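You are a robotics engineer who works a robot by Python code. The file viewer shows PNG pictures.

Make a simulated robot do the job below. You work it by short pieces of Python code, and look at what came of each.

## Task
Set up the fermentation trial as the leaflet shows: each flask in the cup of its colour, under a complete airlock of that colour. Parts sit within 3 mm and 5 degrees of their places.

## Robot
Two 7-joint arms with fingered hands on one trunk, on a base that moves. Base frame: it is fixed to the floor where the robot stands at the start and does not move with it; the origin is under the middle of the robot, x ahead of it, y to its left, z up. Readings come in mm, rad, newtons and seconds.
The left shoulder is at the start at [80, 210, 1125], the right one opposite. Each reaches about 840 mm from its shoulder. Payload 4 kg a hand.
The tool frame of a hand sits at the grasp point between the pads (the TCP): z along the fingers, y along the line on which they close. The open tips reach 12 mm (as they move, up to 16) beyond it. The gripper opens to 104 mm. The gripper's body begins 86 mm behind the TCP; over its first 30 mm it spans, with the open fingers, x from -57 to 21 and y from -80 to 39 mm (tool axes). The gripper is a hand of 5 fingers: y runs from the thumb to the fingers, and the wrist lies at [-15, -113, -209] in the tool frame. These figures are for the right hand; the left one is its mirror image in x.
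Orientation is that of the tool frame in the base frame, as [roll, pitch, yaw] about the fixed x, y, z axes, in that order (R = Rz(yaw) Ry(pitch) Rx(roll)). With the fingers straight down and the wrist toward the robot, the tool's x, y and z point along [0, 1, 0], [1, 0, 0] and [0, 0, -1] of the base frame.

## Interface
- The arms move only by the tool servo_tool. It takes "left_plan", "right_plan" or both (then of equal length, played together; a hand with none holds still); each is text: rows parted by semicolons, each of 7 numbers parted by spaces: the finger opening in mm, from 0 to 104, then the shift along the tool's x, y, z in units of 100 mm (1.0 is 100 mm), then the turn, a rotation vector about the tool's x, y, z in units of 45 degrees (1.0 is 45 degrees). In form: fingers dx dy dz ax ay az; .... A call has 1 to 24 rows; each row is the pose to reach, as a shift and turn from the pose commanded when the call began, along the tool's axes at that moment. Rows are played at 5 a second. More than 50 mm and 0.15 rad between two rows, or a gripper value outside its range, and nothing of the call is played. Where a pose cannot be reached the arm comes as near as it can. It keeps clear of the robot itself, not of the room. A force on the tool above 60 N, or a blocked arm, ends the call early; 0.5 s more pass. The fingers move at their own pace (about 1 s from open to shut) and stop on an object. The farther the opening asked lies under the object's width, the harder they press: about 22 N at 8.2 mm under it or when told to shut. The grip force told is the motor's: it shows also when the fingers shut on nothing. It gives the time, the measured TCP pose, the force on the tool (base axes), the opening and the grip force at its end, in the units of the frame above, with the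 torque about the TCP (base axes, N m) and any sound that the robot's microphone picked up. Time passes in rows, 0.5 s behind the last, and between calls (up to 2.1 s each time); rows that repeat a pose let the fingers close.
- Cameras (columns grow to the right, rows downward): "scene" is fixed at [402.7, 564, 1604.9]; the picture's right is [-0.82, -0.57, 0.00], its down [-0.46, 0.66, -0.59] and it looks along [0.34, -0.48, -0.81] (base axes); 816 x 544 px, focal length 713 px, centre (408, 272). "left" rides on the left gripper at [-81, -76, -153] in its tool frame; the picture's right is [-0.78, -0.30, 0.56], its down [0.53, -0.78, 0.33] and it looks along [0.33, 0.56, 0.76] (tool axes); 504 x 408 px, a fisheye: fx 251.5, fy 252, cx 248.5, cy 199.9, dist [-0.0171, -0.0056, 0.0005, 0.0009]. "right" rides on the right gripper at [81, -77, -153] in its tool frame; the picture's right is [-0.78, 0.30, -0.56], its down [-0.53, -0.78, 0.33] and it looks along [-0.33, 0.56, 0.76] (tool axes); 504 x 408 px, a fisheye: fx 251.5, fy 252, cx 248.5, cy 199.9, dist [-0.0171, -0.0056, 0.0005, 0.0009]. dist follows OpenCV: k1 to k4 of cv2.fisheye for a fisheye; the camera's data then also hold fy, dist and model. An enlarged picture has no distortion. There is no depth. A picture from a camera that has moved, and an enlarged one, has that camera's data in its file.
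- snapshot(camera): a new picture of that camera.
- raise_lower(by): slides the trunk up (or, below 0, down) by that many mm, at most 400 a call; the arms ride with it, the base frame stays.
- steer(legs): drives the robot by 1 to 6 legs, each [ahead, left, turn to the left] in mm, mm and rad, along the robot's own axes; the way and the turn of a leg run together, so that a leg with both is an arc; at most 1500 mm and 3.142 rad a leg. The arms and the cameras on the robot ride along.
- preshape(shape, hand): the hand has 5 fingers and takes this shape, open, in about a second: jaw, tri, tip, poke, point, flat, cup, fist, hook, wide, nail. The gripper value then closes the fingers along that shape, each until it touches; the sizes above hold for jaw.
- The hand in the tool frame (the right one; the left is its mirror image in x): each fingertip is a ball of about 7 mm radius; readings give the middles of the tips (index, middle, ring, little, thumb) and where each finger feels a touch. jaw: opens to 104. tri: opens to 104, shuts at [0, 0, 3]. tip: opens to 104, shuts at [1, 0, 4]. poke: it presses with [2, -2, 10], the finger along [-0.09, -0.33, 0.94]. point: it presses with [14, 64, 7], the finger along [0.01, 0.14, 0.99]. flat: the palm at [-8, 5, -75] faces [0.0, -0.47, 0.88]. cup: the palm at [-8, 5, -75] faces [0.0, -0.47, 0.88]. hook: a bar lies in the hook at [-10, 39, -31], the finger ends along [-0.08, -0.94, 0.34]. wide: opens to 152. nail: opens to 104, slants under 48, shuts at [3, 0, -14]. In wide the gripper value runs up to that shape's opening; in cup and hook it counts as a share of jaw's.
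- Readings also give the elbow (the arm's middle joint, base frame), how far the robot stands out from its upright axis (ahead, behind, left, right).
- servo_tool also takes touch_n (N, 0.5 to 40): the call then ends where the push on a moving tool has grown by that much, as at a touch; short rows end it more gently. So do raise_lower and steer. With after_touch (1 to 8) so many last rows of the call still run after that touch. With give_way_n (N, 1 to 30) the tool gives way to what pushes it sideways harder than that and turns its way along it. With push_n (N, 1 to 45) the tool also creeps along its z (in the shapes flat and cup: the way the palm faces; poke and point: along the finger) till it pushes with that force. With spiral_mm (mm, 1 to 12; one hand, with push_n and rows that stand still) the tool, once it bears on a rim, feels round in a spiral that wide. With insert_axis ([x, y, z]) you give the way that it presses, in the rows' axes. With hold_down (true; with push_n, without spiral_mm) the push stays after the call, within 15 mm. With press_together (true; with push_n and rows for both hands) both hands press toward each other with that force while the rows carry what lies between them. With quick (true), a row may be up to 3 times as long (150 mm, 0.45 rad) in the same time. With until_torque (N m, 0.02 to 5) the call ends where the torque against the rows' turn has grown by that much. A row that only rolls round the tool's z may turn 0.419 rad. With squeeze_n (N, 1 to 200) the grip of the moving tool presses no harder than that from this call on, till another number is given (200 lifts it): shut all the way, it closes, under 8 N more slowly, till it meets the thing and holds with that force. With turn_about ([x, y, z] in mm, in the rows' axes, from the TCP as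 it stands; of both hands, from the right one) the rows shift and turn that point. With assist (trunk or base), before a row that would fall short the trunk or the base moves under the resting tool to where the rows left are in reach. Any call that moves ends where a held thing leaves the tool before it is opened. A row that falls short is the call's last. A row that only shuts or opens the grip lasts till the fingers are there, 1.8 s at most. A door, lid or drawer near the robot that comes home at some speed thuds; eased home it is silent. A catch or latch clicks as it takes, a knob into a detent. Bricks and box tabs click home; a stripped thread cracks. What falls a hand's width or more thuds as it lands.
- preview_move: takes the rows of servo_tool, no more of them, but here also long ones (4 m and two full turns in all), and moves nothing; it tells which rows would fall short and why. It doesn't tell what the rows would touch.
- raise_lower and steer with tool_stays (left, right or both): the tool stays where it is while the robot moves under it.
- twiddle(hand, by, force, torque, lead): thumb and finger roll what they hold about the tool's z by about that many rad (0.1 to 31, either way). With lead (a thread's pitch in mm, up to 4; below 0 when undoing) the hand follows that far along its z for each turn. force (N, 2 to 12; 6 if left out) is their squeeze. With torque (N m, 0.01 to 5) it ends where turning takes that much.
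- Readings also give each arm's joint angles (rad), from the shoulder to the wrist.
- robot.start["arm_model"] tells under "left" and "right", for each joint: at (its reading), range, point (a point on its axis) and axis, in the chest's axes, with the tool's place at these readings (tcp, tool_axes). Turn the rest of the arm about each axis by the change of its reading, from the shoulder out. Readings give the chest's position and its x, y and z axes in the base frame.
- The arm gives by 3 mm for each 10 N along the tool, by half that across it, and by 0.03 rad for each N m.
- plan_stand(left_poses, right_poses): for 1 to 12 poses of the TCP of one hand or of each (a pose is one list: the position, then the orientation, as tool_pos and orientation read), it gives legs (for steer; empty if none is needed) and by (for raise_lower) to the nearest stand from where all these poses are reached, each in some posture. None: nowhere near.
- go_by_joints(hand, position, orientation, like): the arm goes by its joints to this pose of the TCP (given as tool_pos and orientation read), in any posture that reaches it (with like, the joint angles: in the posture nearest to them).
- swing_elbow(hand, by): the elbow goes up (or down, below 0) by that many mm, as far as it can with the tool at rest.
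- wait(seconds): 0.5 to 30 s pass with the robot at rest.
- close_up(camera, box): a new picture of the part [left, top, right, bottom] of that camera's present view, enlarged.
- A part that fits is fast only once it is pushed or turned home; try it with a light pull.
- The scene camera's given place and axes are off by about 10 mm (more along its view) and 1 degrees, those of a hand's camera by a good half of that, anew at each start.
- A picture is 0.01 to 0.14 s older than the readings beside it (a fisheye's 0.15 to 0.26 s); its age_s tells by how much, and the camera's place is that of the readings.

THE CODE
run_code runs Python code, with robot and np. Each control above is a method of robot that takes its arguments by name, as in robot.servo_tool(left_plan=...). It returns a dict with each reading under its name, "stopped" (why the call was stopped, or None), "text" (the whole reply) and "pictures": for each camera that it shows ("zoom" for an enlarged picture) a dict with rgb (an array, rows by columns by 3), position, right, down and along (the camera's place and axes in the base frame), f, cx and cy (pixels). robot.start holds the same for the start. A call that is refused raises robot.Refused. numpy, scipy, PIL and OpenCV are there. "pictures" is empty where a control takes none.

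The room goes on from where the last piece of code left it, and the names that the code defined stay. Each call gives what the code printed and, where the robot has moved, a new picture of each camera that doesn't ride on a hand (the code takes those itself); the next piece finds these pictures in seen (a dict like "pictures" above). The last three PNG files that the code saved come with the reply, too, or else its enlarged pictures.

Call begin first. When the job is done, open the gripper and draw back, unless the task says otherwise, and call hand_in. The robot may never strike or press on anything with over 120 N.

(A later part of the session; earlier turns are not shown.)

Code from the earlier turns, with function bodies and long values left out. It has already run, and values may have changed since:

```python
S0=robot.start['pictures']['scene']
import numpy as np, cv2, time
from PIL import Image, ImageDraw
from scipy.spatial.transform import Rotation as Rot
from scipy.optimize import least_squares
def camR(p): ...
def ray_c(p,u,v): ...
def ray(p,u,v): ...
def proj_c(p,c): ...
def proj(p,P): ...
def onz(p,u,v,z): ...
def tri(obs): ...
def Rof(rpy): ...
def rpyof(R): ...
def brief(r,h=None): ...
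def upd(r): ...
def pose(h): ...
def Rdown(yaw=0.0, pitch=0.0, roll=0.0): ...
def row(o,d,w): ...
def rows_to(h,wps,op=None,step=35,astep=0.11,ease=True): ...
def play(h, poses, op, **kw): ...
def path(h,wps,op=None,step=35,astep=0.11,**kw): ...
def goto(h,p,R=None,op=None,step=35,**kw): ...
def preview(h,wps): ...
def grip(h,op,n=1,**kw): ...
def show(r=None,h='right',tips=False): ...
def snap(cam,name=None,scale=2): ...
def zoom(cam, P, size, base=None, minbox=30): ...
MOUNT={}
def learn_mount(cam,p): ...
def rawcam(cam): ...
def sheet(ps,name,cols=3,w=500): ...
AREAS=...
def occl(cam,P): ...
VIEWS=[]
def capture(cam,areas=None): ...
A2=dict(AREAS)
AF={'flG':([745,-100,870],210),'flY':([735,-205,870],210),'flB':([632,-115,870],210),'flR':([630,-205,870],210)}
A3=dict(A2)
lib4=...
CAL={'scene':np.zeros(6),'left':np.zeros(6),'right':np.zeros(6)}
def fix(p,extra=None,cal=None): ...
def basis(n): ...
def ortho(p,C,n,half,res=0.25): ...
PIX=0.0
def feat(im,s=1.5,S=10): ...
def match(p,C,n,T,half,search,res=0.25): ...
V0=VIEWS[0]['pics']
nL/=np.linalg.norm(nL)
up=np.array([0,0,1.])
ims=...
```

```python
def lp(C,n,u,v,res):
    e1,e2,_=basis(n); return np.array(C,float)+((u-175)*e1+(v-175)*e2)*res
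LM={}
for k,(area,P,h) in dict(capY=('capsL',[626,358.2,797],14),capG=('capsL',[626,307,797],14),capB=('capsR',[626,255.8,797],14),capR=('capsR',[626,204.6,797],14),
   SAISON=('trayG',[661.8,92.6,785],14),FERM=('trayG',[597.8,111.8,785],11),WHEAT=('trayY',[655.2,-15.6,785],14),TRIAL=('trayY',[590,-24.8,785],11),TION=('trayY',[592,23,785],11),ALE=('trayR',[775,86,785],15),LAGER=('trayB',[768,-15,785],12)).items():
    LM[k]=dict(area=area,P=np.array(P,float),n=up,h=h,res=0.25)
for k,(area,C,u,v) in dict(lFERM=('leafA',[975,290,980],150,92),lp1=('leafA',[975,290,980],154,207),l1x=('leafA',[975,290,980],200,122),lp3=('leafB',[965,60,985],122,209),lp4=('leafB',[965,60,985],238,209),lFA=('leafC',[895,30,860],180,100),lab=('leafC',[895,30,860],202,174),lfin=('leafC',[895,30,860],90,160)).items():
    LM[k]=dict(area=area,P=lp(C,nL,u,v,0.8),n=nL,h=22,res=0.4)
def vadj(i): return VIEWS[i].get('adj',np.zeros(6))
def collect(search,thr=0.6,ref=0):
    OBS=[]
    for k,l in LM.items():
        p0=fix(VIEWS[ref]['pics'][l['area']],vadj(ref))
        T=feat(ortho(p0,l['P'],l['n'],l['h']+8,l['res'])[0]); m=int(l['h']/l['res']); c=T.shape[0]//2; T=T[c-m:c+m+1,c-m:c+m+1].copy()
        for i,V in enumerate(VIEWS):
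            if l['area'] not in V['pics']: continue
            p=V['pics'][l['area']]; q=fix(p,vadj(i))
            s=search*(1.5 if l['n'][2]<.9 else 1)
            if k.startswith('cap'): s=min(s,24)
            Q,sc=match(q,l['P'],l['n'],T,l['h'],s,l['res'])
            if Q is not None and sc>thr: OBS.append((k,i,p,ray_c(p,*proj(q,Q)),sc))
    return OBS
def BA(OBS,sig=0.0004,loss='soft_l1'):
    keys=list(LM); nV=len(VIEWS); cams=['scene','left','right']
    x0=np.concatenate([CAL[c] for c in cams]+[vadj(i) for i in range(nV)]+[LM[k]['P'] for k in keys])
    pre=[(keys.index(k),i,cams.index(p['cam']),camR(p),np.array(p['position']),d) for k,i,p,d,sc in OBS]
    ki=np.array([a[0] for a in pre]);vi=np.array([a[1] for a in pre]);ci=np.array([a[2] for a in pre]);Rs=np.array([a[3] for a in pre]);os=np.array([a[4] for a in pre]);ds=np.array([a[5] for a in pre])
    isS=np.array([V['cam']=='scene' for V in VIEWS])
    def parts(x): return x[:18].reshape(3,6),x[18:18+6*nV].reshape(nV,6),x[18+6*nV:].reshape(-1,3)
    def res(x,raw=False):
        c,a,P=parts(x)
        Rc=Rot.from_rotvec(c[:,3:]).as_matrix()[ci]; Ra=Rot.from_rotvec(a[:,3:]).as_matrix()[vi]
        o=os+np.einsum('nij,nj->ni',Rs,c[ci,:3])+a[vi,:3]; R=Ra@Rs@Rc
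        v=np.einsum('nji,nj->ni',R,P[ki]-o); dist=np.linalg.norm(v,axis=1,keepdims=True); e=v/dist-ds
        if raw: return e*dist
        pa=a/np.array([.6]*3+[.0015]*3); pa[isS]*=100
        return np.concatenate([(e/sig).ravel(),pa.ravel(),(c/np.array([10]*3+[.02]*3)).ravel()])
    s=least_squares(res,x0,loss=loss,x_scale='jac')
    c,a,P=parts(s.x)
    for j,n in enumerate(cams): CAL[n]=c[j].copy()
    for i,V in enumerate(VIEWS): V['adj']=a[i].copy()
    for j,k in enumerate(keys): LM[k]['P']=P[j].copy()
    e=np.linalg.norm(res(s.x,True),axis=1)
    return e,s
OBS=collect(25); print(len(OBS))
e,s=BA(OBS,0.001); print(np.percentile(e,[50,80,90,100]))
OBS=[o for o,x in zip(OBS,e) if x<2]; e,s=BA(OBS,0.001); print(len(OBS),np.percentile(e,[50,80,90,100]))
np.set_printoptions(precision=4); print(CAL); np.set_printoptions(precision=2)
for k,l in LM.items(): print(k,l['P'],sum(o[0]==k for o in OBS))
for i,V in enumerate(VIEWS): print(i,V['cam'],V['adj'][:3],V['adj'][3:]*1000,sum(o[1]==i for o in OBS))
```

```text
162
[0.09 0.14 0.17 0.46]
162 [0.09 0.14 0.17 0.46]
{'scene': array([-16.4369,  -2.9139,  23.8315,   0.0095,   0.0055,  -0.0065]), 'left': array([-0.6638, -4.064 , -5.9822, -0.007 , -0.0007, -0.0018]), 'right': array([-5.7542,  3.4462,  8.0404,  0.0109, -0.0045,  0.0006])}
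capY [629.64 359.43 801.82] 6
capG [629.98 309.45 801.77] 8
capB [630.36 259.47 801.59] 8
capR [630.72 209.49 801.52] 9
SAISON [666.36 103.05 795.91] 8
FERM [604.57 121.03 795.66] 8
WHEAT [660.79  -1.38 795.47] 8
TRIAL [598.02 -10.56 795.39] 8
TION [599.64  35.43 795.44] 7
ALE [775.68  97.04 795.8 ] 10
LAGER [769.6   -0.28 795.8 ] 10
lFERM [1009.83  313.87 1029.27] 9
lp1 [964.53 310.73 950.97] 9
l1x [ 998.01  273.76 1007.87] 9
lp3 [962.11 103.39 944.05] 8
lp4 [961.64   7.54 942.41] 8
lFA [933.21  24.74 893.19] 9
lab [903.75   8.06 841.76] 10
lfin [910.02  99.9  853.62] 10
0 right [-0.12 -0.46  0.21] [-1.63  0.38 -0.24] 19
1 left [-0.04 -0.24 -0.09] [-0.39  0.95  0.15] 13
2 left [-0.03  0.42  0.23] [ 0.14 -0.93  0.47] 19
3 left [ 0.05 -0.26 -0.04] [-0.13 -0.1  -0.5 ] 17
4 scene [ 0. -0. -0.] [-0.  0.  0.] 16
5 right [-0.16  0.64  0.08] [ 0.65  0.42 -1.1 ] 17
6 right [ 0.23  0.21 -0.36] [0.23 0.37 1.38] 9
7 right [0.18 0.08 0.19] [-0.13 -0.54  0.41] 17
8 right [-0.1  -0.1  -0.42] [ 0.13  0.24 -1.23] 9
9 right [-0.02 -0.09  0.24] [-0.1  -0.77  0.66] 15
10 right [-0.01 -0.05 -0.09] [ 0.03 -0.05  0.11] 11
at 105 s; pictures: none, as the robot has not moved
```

```python
Ls=np.array([l['P'] for k,l in LM.items() if k[0]=='l']); c=Ls.mean(0); n=np.linalg.svd(Ls-c)[2][2]; n*=np.sign(n[2]); print('leaflet n',n,(Ls-c)@n, c)
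for k,l in LM.items():
    if k[0]=='l': l['n']=n
nL=n; cL=c
OBS=collect(4,0.7); e,s=BA(OBS,0.0003); print(len(OBS),np.percentile(e,[50,80,90,100]))
np.set_printoptions(precision=4); print(CAL); np.set_printoptions(precision=2)
cov=np.linalg.inv(s.jac.T@s.jac); sd=np.sqrt(np.diag(cov)); print(sd[:18].reshape(3,6)*[1,1,1,1000,1000,1000]); print(sd[-57:].reshape(-1,3)[:6])
for k,l in LM.items(): print(k,l['P'],sum(o[0]==k for o in OBS))
for V in VIEWS:
    if V['cam']!='scene':
        p=list(V['pics'].values())[0]; tp,tR=p['tool']; M=tR.T@camR(p)
        print(V['cam'],tR.T@(np.array(p['position'])-tp),Rot.from_matrix(MOUNT[V['cam']][1].T@M).as_rotvec()*1000, V['adj'][:3],V['adj'][3:]*1000)
```

```text
leaflet n [-0.87 -0.01  0.5 ] [ 0.03  0.17 -0.19 -0.02  0.1   0.04 -0.05 -0.07] [955.39 142.75 932.89]
162 [0.04 0.08 0.11 0.31]
{'scene': array([-17.3533,  -4.0163,  23.785 ,   0.0087,   0.0068,  -0.0066]), 'left': array([-0.7139, -5.0101, -6.3287, -0.0077, -0.0005, -0.0015]), 'right': array([-5.4981,  3.7872,  7.6421,  0.0114, -0.0044,  0.0009])}
[[1.65 1.52 1.83 1.68 1.95 1.71]
 [1.39 1.02 1.17 1.99 1.61 1.62]
 [0.93 0.88 0.98 1.49 1.61 1.52]]
[[0.78 0.89 1.2 ]
 [0.75 0.86 1.2 ]
 [0.72 0.85 1.21]
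 [0.71 0.84 1.22]
 [0.73 0.88 1.23]
 [0.71 0.85 1.24]]
capY [629.22 359.22 802.5 ] 6
capG [629.57 309.22 802.4 ] 8
capB [629.97 259.23 802.23] 8
capR [630.36 209.22 802.19] 9
SAISON [666.04 103.05 796.43] 8
FERM [604.32 120.99 796.25] 8
WHEAT [660.53  -1.39 796.04] 8
TRIAL [597.78 -10.56 796.04] 8
TION [599.42  35.34 796.02] 7
ALE [775.32  96.94 796.36] 10
LAGER [769.3   -0.37 796.34] 10
lFERM [1009.23  313.63 1029.88] 9
lp1 [964.08 310.54 951.49] 9
l1x [ 997.27  273.59 1008.67] 9
lp3 [961.67 103.37 944.69] 8
lp4 [961.29   7.58 942.94] 8
lFA [932.82  24.66 893.59] 9
lab [903.41   7.97 842.18] 10
lfin [909.57  99.83 854.16] 10
right [  82.29  -75.   -153.41] [0. 0. 0.] [-0.15 -0.7   0.26] [-1.33  0.77  0.14]
left [ -79.91  -75.59 -153.45] [0. 0. 0.] [ 0.1  -0.28  0.02] [-0.29  1.86  0.25]
left [ -81.88  -75.24 -153.21] [-1.89  2.72  4.37] [-0.32  0.88  0.17] [-0.26 -1.2   0.44]
left [ -80.39  -77.03 -154.04] [-1.27 -0.06  5.78] [ 0.19 -0.55 -0.07] [-0.05 -0.31 -0.55]
right [  80.99  -75.8  -154.2 ] [-0.14 -0.52 -1.94] [-0.13  1.06  0.06] [-0.16  0.66 -1.37]
right [  82.33  -75.55 -153.34] [-1.87  0.58  0.57] [ 0.29  0.25 -0.21] [0.26 1.03 2.03]
right [  82.55  -76.13 -152.39] [-2.59 -1.34 -0.07] [0.26 0.01 0.18] [-0.12 -0.27  0.42]
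right [  83.57  -74.87 -151.94] [-2.88 -2.55 -0.82] [-0.25 -0.08 -0.5 ] [ 0.17 -0.26 -1.93]
right [  81.52  -74.22 -153.09] [-2.82 -1.1  -0.8 ] [-0.04 -0.15  0.1 ] [ 0.31 -1.21  0.72]
right [  81.97  -74.12 -152.09] [-2.07 -0.33 -0.02] [ 0.01  0.08 -0.07] [ 0.03 -0.5   0.03]
at 105 s; pictures: none, as the robot has not moved
```

```python
r=goto('right',[620,170,1180],Rdown(10,10)); show(); upd(robot.wait(seconds=0.5))
capture('scene',{k:A3[k] for k in ['flG','flY','flB','flR','floatL','floatR','bodyL','bodyR']})
capture('left',A3)
def P_(i,k): return fix(VIEWS[i]['pics'][k],vadj(i))
sheet([VIEWS[i]['pics'].get(k) for i in (8,9,12) for k in AF],'a.png',4,400)
sheet([VIEWS[11]['pics'].get(k) for k in AF],'b.png',2,816)
```

```text
t 108.5 right pos [619.2, 171.1, 1179.6] ori [2.969, 0.003, 1.743] F [0.6, -0.1, 0.3] T [0.01, 0.04, -0.02] open 97.7 grip 0.1 elb [534.3, -100.3, 1189.7] stop None
    ["right joints allow a turn about the tool's z of: [0.873, -3.316]"]
11 scene ['flG', 'flY', 'flB', 'flR', 'floatL', 'floatR', 'bodyL', 'bodyR']
12 left ['capsL', 'capsR', 'trayG', 'trayY', 'trayR', 'trayB', 'leafA', 'leafB', 'leafC', 'plate', 'floatL', 'floatR', 'bodyL', 'bodyR', 'flG', 'flY', 'flB', 'flR']
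at 117 s; pictures: scene, a.png, b.png
```

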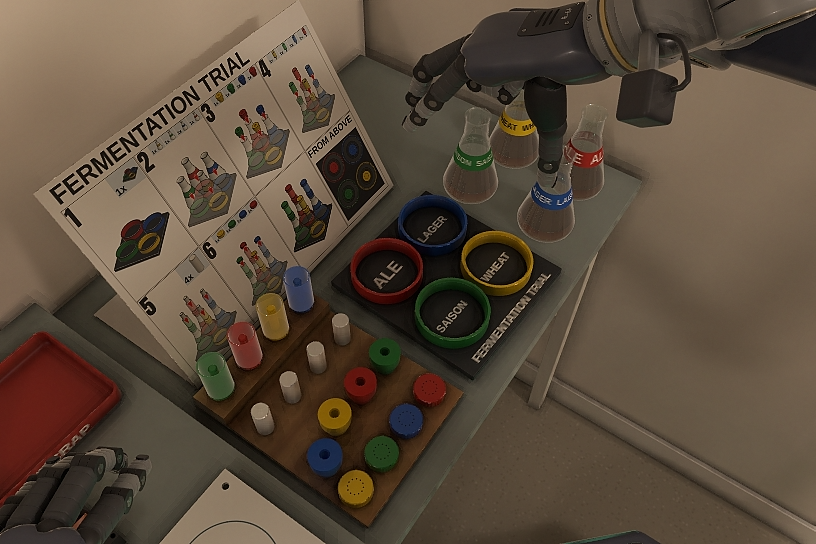

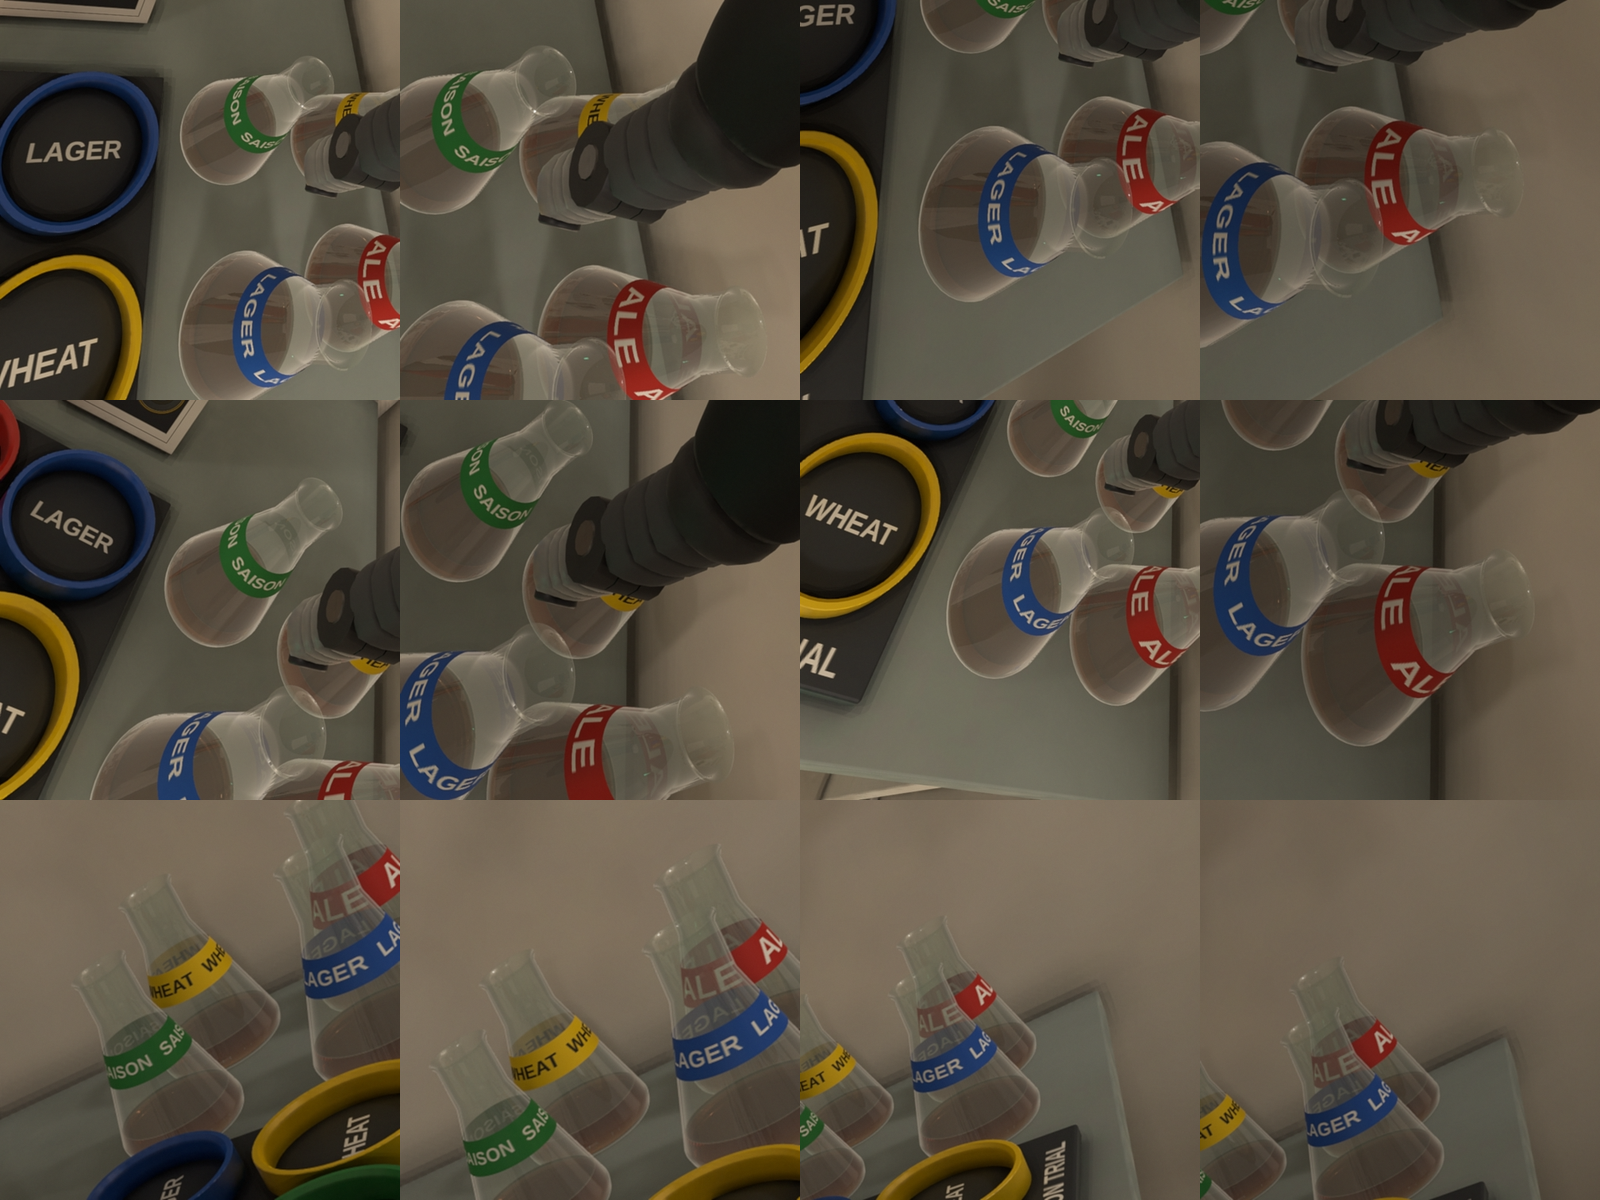

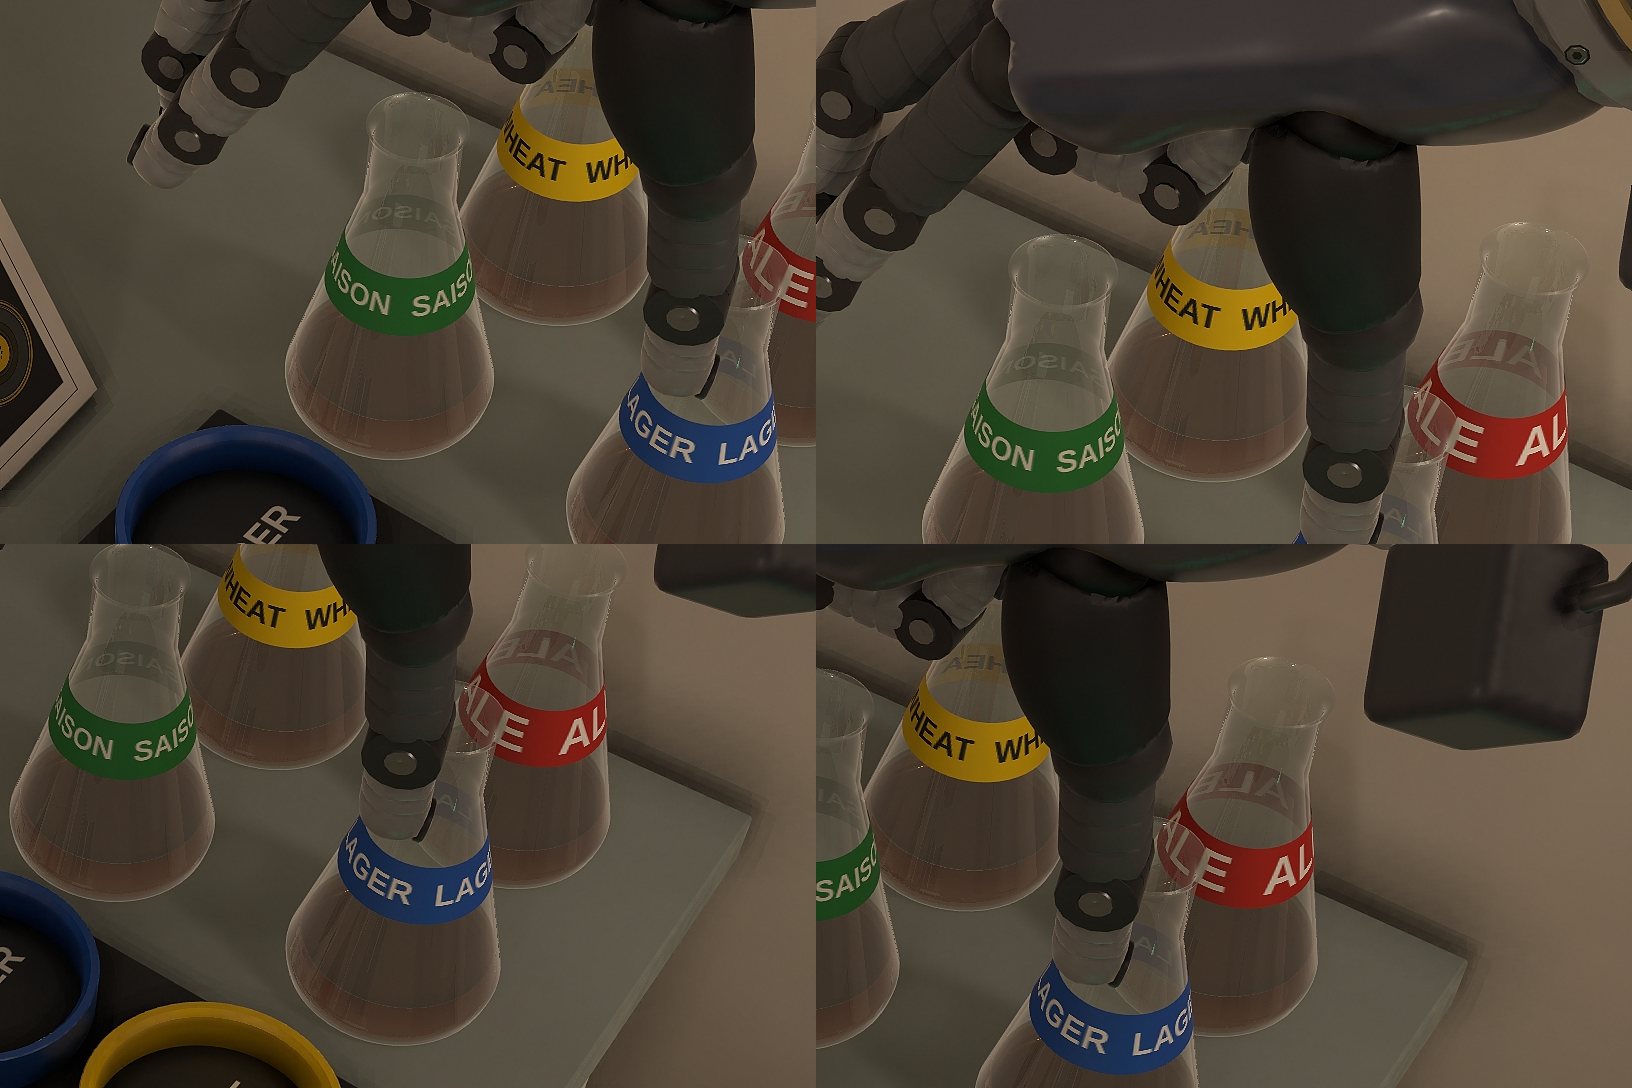

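```python
OBS=collect(4,0.7); e,s=BA(OBS,0.0003); print(len(OBS),np.percentile(e,[50,80,90,100]))
lib5=r'''
from scipy.ndimage import map_coordinates
def circ(C,r,n=(0,0,1),N=72,th=None):
    n=np.array(n,float); n/=np.linalg.norm(n); a=np.cross([0,1.,0],n); a/=np.linalg.norm(a); b=np.cross(n,a)
    th=np.linspace(0,2*np.pi,N,endpoint=False) if th is None else th
    D=np.cos(th)[:,None]*a+np.sin(th)[:,None]*b
    return np.array(C)+r*D,D,th
def smooth(p,s=1.0):
    if p.get('_s') is None or p['_s'][0]!=s: p['_s']=(s,cv2.GaussianBlur(p['rgb'].astype(np.float32),(0,0),s))
    return p['_s'][1]
def edges(p,C,r,n,side,wmm,N=90,thr=1.5,pol=None):
    P,D,th=circ(C,r,n,N); uv=proj(p,P); t=proj(p,circ(C,r,n,th=th+0.01)[0])-uv; t/=np.linalg.norm(t,axis=1,keepdims=True)
    nn=np.stack([t[:,1],-t[:,0]],1); nn*=np.sign(((uv-proj(p,C))*nn).sum(1))[:,None]
    v=np.array(p['position'])-np.array(C); dist=np.linalg.norm(v); nz=np.array(n)/np.linalg.norm(n); vh=v-(v@nz)*nz; vh/=np.linalg.norm(vh)
    f=D@vh
    keep=np.ones(N,bool) if side=='all' else (f>0.15 if side=='front' else (f<-0.1 if side=='back' else side(f,D)))
    e1=np.cross(v/dist,[0.3,0.5,0.1]); e1/=np.linalg.norm(e1); e2=np.cross(v/dist,e1); c0=proj(p,C)
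    sc=np.sqrt(np.linalg.norm(proj(p,np.array(C)+e1)-c0)*np.linalg.norm(proj(p,np.array(C)+e2)-c0))
    w=max(2.,wmm*sc); s=np.arange(-w-1,w+1.01,0.5); im=smooth(p); H,W=im.shape[:2]
    Q=uv[:,None]+s[None,:,None]*nn[:,None]
    keep&=(Q[...,0].min(1)>1)&(Q[...,0].max(1)<W-2)&(Q[...,1].min(1)>1)&(Q[...,1].max(1)<H-2)
    pr=np.stack([map_coordinates(im[...,c],[Q[...,1],Q[...,0]],order=1,mode='nearest') for c in range(3)],-1)
    g=(pr[:,2:]-pr[:,:-2])
    g=np.linalg.norm(g,axis=2) if pol is None else g@np.array(pol,float)/np.linalg.norm(pol)
    ss=s[1:-1]; out=[]
    for i in np.where(keep)[0]:
        j=np.argmax(g[i]*(1-0.3*(ss/w)**2))
        if j<1 or j>len(ss)-2 or g[i,j]<thr: continue
        den=g[i,j-1]-2*g[i,j]+g[i,j+1]; d=np.clip((g[i,j-1]-g[i,j+1])/(2*den),-1,1) if den<0 else 0
        out.append((th[i],*(uv[i]+(ss[j]+0.5*d)*nn[i]),*nn[i],sc))
    return np.array(out).reshape(-1,6)
def fitm(pics,model,x0,free,ws=(2.5,1.5,0.8,0.5),thr=1.5,prior=None,verbose=True):
    # model(x) -> list of (C,r,n,side[,pol])
    x=np.array(x0,float); free=list(free); xs=x.copy()
    for w in ws:
        E=[(p,j,edges(p,*c[:4],w,thr=thr,pol=(c[4] if len(c)>4 else None))) for p in pics for j,c in enumerate(model(x))]
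        E=[e for e in E if len(e[2])>3]
        if not E: print('no edges'); return x
        def res(y):
            z=x.copy(); z[free]=y; m=model(z); o=[]
            for p,j,e in E:
                uv=proj(p,circ(m[j][0],m[j][1],m[j][2],th=e[:,0])[0]); o.append(((uv-e[:,1:3])*e[:,3:5]).sum(1)/e[:,5])
            o.append((y-xs[free])*(0.01 if prior is None else np.array(prior)[free]))
            return np.concatenate(o)
        s=least_squares(res,x[free],loss='cauchy',f_scale=max(0.15,w/5)); x[free]=s.x
    rr=res(x[free])[:-len(free)]
    fitm.q=(len(rr),np.median(abs(rr)),(abs(rr)<0.25).mean())
    if verbose: print('  fit',x,'n',len(rr),'med %.2f in %.2f'%fitm.q[1:])
    return x
def overlay(p,circles,pts=(),k=2,crop=None):
    im=cv2.resize(p['rgb'],None,fx=k,fy=k,interpolation=cv2.INTER_CUBIC)
    im=np.clip(255*(im/255.)**0.75,0,255).astype(np.uint8).copy()
    for c in circles:
        uv=(proj(p,circ(c[0],c[1],c[2] if len(c)>2 else (0,0,1),48)[0])+0.5)*k-0.5
        for u,v in uv:
            if abs(u)<1e4 and abs(v)<1e4: cv2.circle(im,(int(round(u*8)),int(round(v*8))),int(8*0.8*k),(0,255,255),-1,cv2.LINE_AA,3)
    for P in pts:
        u,v=(proj(p,P)+0.5)*k-0.5; cv2.drawMarker(im,(int(u),int(v)),(255,0,255),cv2.MARKER_CROSS,12,1)
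    if crop is not None:
        C,size=crop; u,v=(proj(p,C)+0.5)*k; uv=(proj(p,np.array(C)+size/2*np.array([[1,0,0],[0,1,0],[0,0,1.]]))+.5)*k; h=int(np.linalg.norm(uv-[u,v],axis=1).max())
        return np.array(Image.fromarray(im).crop((int(u-h),int(v-h),int(u+h),int(v+h))))
    return im
def upright(p,C,half,res=0.2,grid=10,circles=(),axis=(0,0,1)):
    # picture on the upright plane through C that faces the camera
    C=np.array(C,float); ez=np.array(axis,float); v=np.array(p['position'])-C; v-=(v@ez)*ez; v/=np.linalg.norm(v); ex=np.cross(ez,v)
    hx,hz=half if hasattr(half,'__len__') else (half,half)
    gx=np.arange(-int(hx/res),int(hx/res)+1)*res; gz=np.arange(-int(hz/res),int(hz/res)+1)*res; U,V=np.meshgrid(gx,gz)
    uv=proj(p,C+U.reshape(-1,1)*ex-V.reshape(-1,1)*ez).astype(np.float32).reshape(len(gz),len(gx),2)
    im=cv2.remap(p['rgb'],uv[...,0],uv[...,1],cv2.INTER_CUBIC); im=np.clip(255*(im/255.)**0.75,0,255).astype(np.uint8).copy()
    if grid:
        for z in np.arange(np.ceil((C[2]-hz)/grid)*grid,C[2]+hz,grid):
            y=int(round((C[2]-z-gz[0])/res)); cv2.line(im,(0,y),(10,y),(0,255,255),1); cv2.putText(im,'%d'%z,(12,y+4),0,0.4,(0,255,255),1)
            for x in np.arange(-(hx//grid)*grid,hx,grid): cv2.circle(im,(int(round((x-gx[0])/res)),y),1,(255,0,255) if abs(x)<1e-6 else (0,255,255),-1)
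    o=np.array(p['position'])
    for c in circles:
        P=circ(c[0],c[1],c[2] if len(c)>2 else (0,0,1),60)[0]; d=P-o; Q=o+d*(((C-o)@v)/(d@v))[:,None]-C
        for q in Q: cv2.circle(im,(int(round((q@ex-gx[0])/res*8)),int(round((-q@ez-gz[0])/res*8))),8,(255,255,255),-1,cv2.LINE_AA,3)
    return im
def topview(p,C,half,res=0.2,grid=10,circles=()):
    im,ok=ortho(p,C,(0,0,1),half,res); im=np.clip(255*(im/255.)**0.75,0,255).astype(np.uint8).copy(); N=im.shape[0]//2
    if grid:
        for a in np.arange(-(half//grid)*grid,half+.01,grid):
            for b in np.arange(-(half//grid)*grid,half+.01,grid): cv2.circle(im,(int(round(N+a/res)),int(round(N+b/res))),1 if a or b else 2,(255,0,255) if a==0 and b==0 else (0,255,255),-1)
    o=np.array(p['position'])
    for c in circles:
        P=circ(c[0],c[1],c[2] if len(c)>2 else (0,0,1),48)[0]; d=P-o; Q=o+d*((C[2]-o[2])/d[:,2])[:,None]-np.array(C)
        for q in Q: cv2.circle(im,(int(round((N-q[1]/res)*8)),int(round((N-q[0]/res)*8))),8,(255,255,255),-1,cv2.LINE_AA,3)
    return im
'''
open('lib5.py','w').write(lib5); exec(lib5)
# flask mouths from hand-picked points
def px(i,k,u,v,W): 
    p=P_(i,k); s=p['rgb'].shape[1]/W; return (p,u*s,v*s)
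print('G',tri([px(11,'flG',416,125,816),px(9,'flG',319,104,400),px(8,'flG',311,80,400)]))
print('R',tri([px(11,'flR',466,150,816),px(9,'flR',307,189,400),px(8,'flR',300,172,400)]))
# table corner and wall
print('table FR',tri([px(11,'flR',653,420,816),px(12,'flR',308,238,400),px(8,'flR',244,312,400)]))
sheet([upright(P_(12,'flG'),[750,-110,865],(60,90),0.25),upright(P_(11,'flG'),[750,-110,865],(60,90),0.25),upright(P_(10,'flG'),[750,-110,865],(60,90),0.25)],'a.png',3,481)
```

```text
179 [0.04 0.09 0.1  0.35]
G (array([ 779.51, -125.06,  919.02]), array([0.61, 0.46, 0.41]))
R (array([ 647.56, -222.3 ,  922.85]), array([1.11, 0.73, 0.7 ]))
table FR (array([ 563.7 , -295.33,  774.07]), array([1.16, 1.37, 1.06]))
at 117 s; pictures: a.png
```

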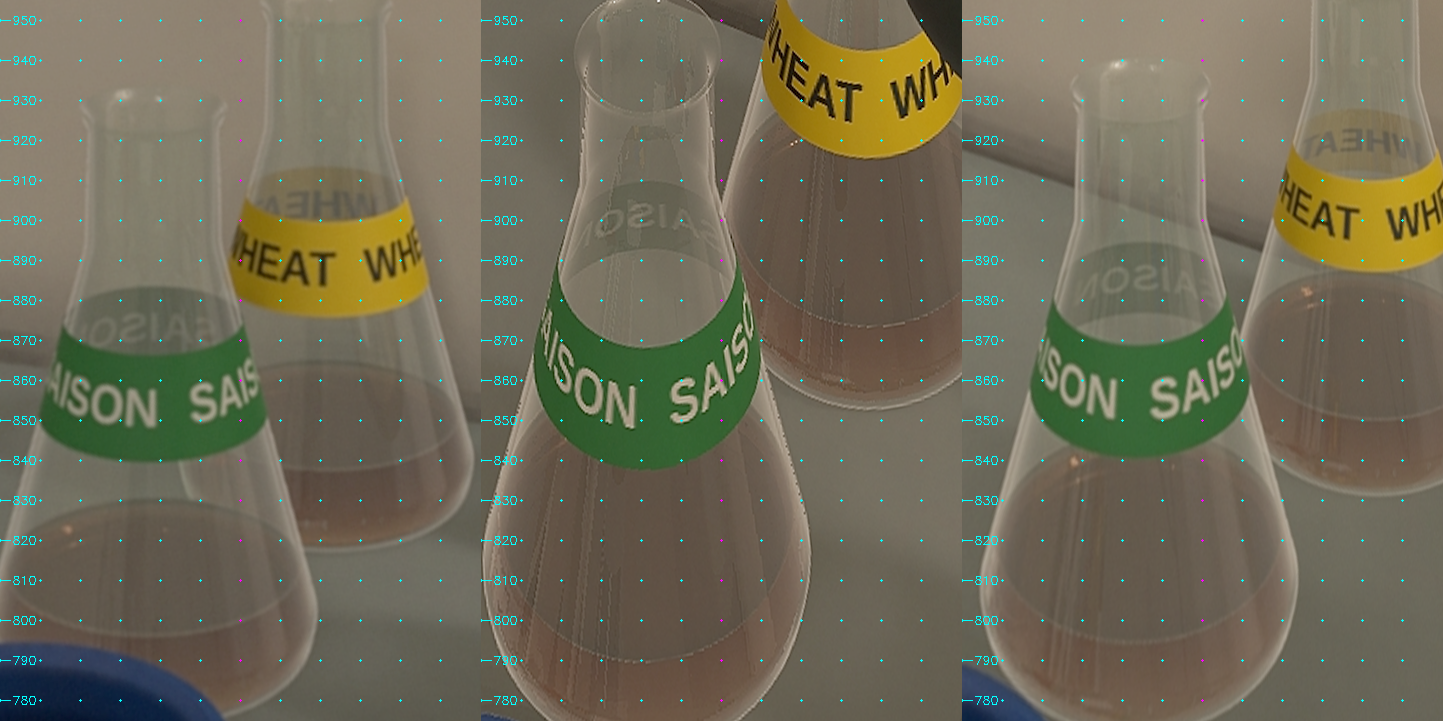

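```python
S0['cam']='scene'; Sc=fix(S0)
s=snap('scene'); 
print('skirting foot',onz(Sc,650,452,0),onz(Sc,800,538,0))
R9=None
Z=(0,0,1)
def band(x): return [([x[0],x[1],x[2]],x[3],Z,'front'),([x[0],x[1],x[4]],x[5],Z,'front')]
pg=[P_(i,'flG') for i in (8,9,10,11,12)]
xg=fitm(pg,band,[779.5,-125,868,23.5,847,29],range(6),ws=(4,2.5,1.5,0.8,0.5),thr=4)
sheet([upright(p,[xg[0],xg[1],850],(55,85),0.25,circles=band(xg)+[([xg[0],xg[1],920],19)]) for p in pg[1:]],'a.png',4,400)
```

```text
skirting foot [ 322.65 -307.03   -0.  ] [ -25.88 -311.95    0.  ]
  fit [ 777.75 -123.39  867.01   23.    850.93   27.22] n 380 med 0.09 in 0.79
at 119 s; pictures: a.png
```

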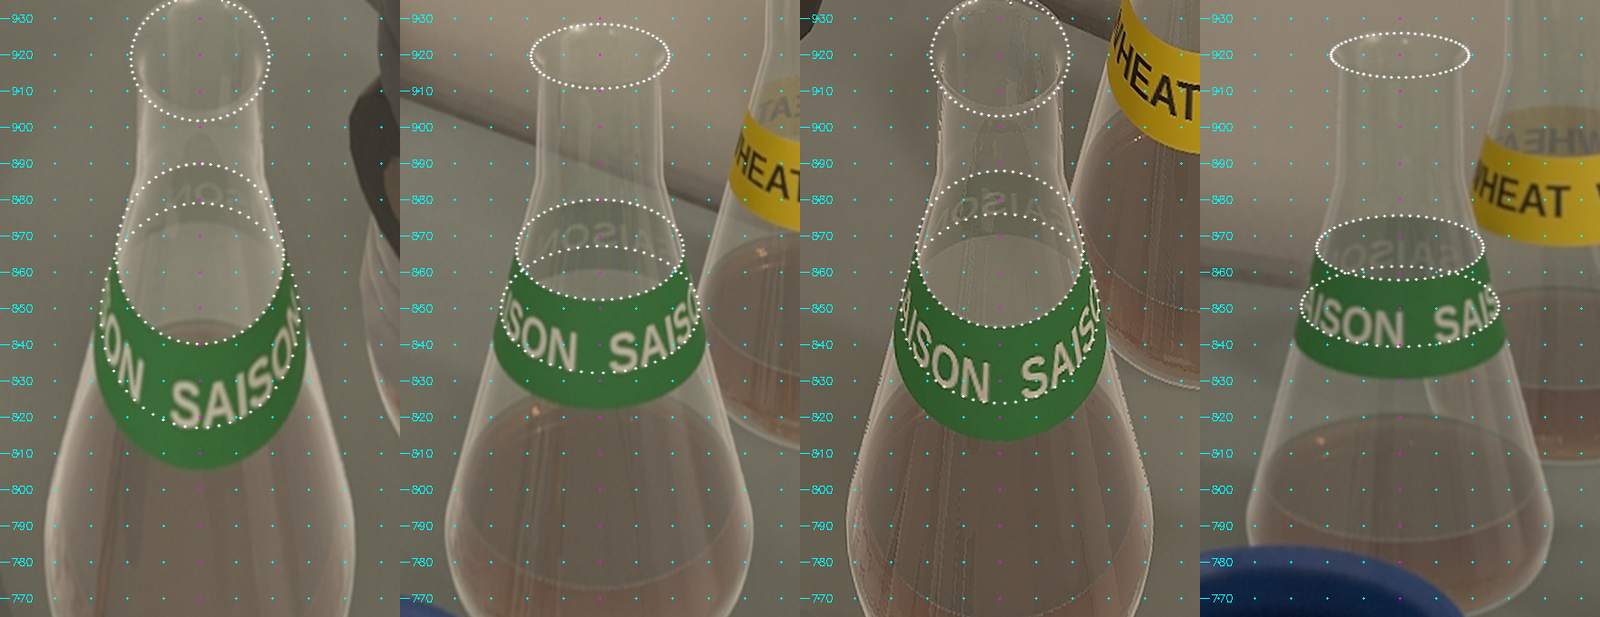

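```python
xg=fitm(pg,band,[777.8,-123.4,867,23,842,29.5],range(6),ws=(1.5,1.0,0.8,0.5),thr=4)
def allpics(keys,cams=None): return [P_(i,k) for i,V in enumerate(VIEWS) for k in keys if k in V['pics'] and (cams is None or V['cam'] in cams)]
Sc=fix(S0)
FL={'G':xg}
init={'Y':onz(Sc,525,82,920),'B':onz(Sc,561,154,920),'R':onz(Sc,595,114,920)}
print(init,onz(Sc,478,116,920))
off=xg[:2]-onz(Sc,478,116,920)[:2]
ims=[]
for k in 'YBR':
    ps=allpics(['fl'+k]); x=xg.copy(); x[:2]=init[k][:2]+off
    FL[k]=fitm(ps,band,x,[0,1],ws=(2.5,1.5,0.8,0.5),thr=4); x=FL[k]
    ims+=[upright(p,[x[0],x[1],860],(50,75),0.3,circles=band(x)+[([x[0],x[1],920],19)]) for p in ps[-4:]]
sheet(ims,'a.png',6,300)
# cups: outer top edge
def cup(x): return [([x[0],x[1],x[2]],x[3],Z,'back')]
ims=[topview(P_(i,'trayG'),[666,103,812],60,0.3) for i in (4,5,7,9)]+[upright(P_(i,'trayG'),[666,103,800],60,0.3) for i in (2,3,4,9)]
sheet(ims,'b.png',4,400)
```

```text
fit [ 777.74 -123.37  867.02   22.99  843.06   29.32] n 408 med 0.05 in 0.98
{'Y': array([ 761.11, -226.99,  920.  ]), 'B': array([ 649.09, -125.06,  920.  ]), 'R': array([ 647.32, -223.41,  920.  ])} [ 778.35 -124.76  920.  ]
  fit [ 760.97 -226.42  867.02   22.99  843.06   29.32] n 304 med 0.10 in 0.89
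  fit [ 647.51 -124.15  867.02   22.99  843.06   29.32] n 328 med 0.08 in 0.98
  fit [ 648.1  -224.11  867.02   22.99  843.06   29.32] n 308 med 0.12 in 0.82
at 119 s; pictures: a.png, b.png
```

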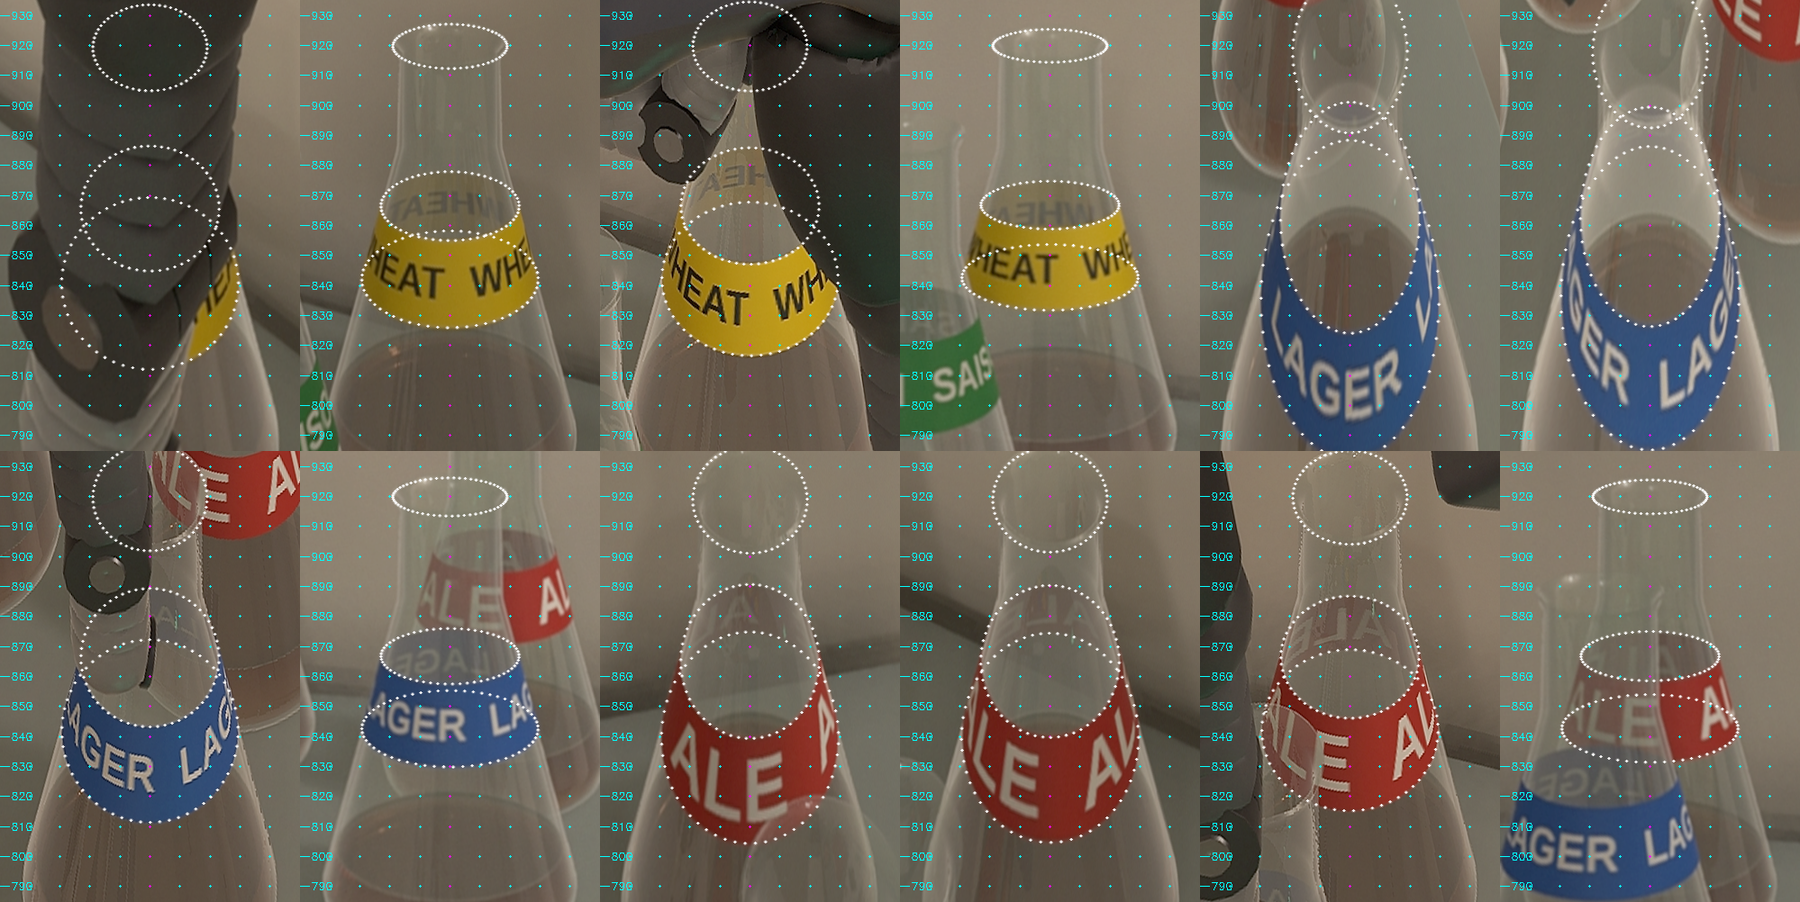

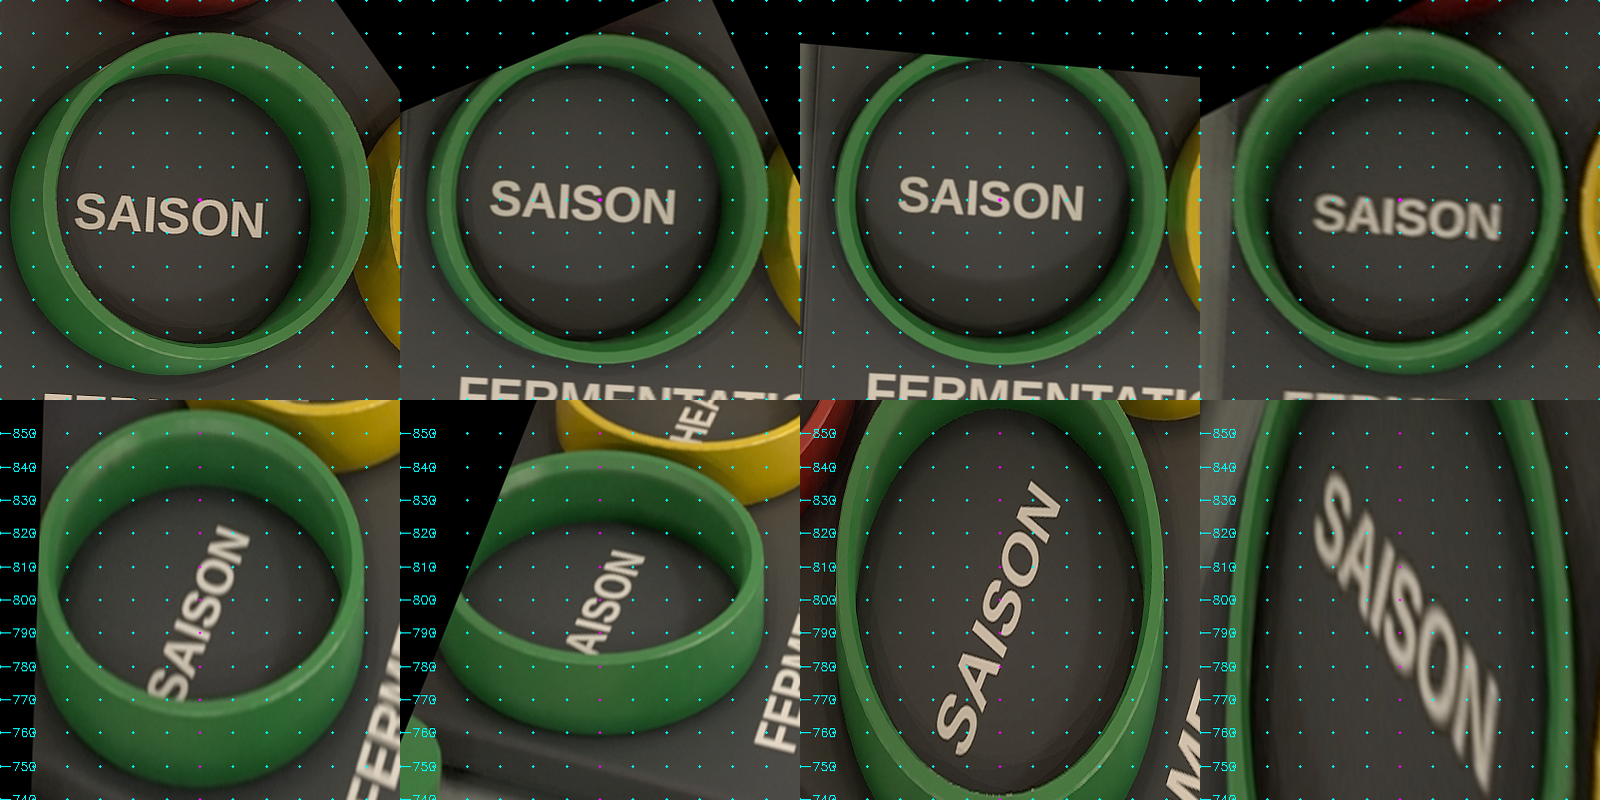

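```python
def cup(x): return [([x[0],x[1],x[2]],x[3],Z,'back'),([x[0],x[1],x[4]],x[5],Z,'front'),([x[0],x[1],x[4]],x[6],Z,'back')]
CUP={}
for k,c in dict(G=(666,103),Y=(660.5,-1.5),R=(775,97),B=(769.5,-7)).items():
    CUP[k]=fitm(allpics(['tray'+k]),cup,[*c,815,49,796,49,43.5],range(7),ws=(2.5,1.5,0.8,0.5),thr=3)
ims=[topview(P_(i,'tray'+k),[*CUP[k][:3]],60,0.3,0,cup(CUP[k])) for k in 'GYRB' for i in (4,7)]
sheet(ims,'a.png',4,400)
ims=[upright(P_(3,'capsL'),[699,309,805],(35,40),0.15),upright(P_(12,'capsL'),[676,359,805],(35,40),0.15),upright(P_(3,'capsL'),[629.4,359.2,795],(35,40),0.15),upright(P_(12,'floatL'),[765,359,805],(35,40),0.15),
upright(P_(10,'capsL'),[699,309,805],(35,40),0.15),upright(P_(10,'capsL'),[676,359,805],(35,40),0.15),upright(P_(10,'floatL'),[765,359,805],(35,40),0.15),upright(P_(10,'floatR'),[765,209,805],(35,40),0.15)]
sheet(ims,'b.png',4,450)
sheet([upright(P_(i,'bodyL'),[830,359,840],(35,60),0.15) for i in (12,10,9,11)],'c.png',4,450)
```

```text
fit [666.   103.13 815.71  49.03 796.17  48.8   43.69] n 1023 med 0.08 in 0.90
  fit [660.55  -0.95 815.48  49.01 795.94  48.9   43.54] n 974 med 0.07 in 0.90
  fit [776.07  97.32 815.76  48.97 796.14  48.79  43.66] n 1388 med 0.07 in 0.91
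  fit [770.64  -6.8  815.52  48.89 796.    48.75  43.66] n 1130 med 0.10 in 0.87
at 119 s; pictures: a.png, b.png, c.png
```

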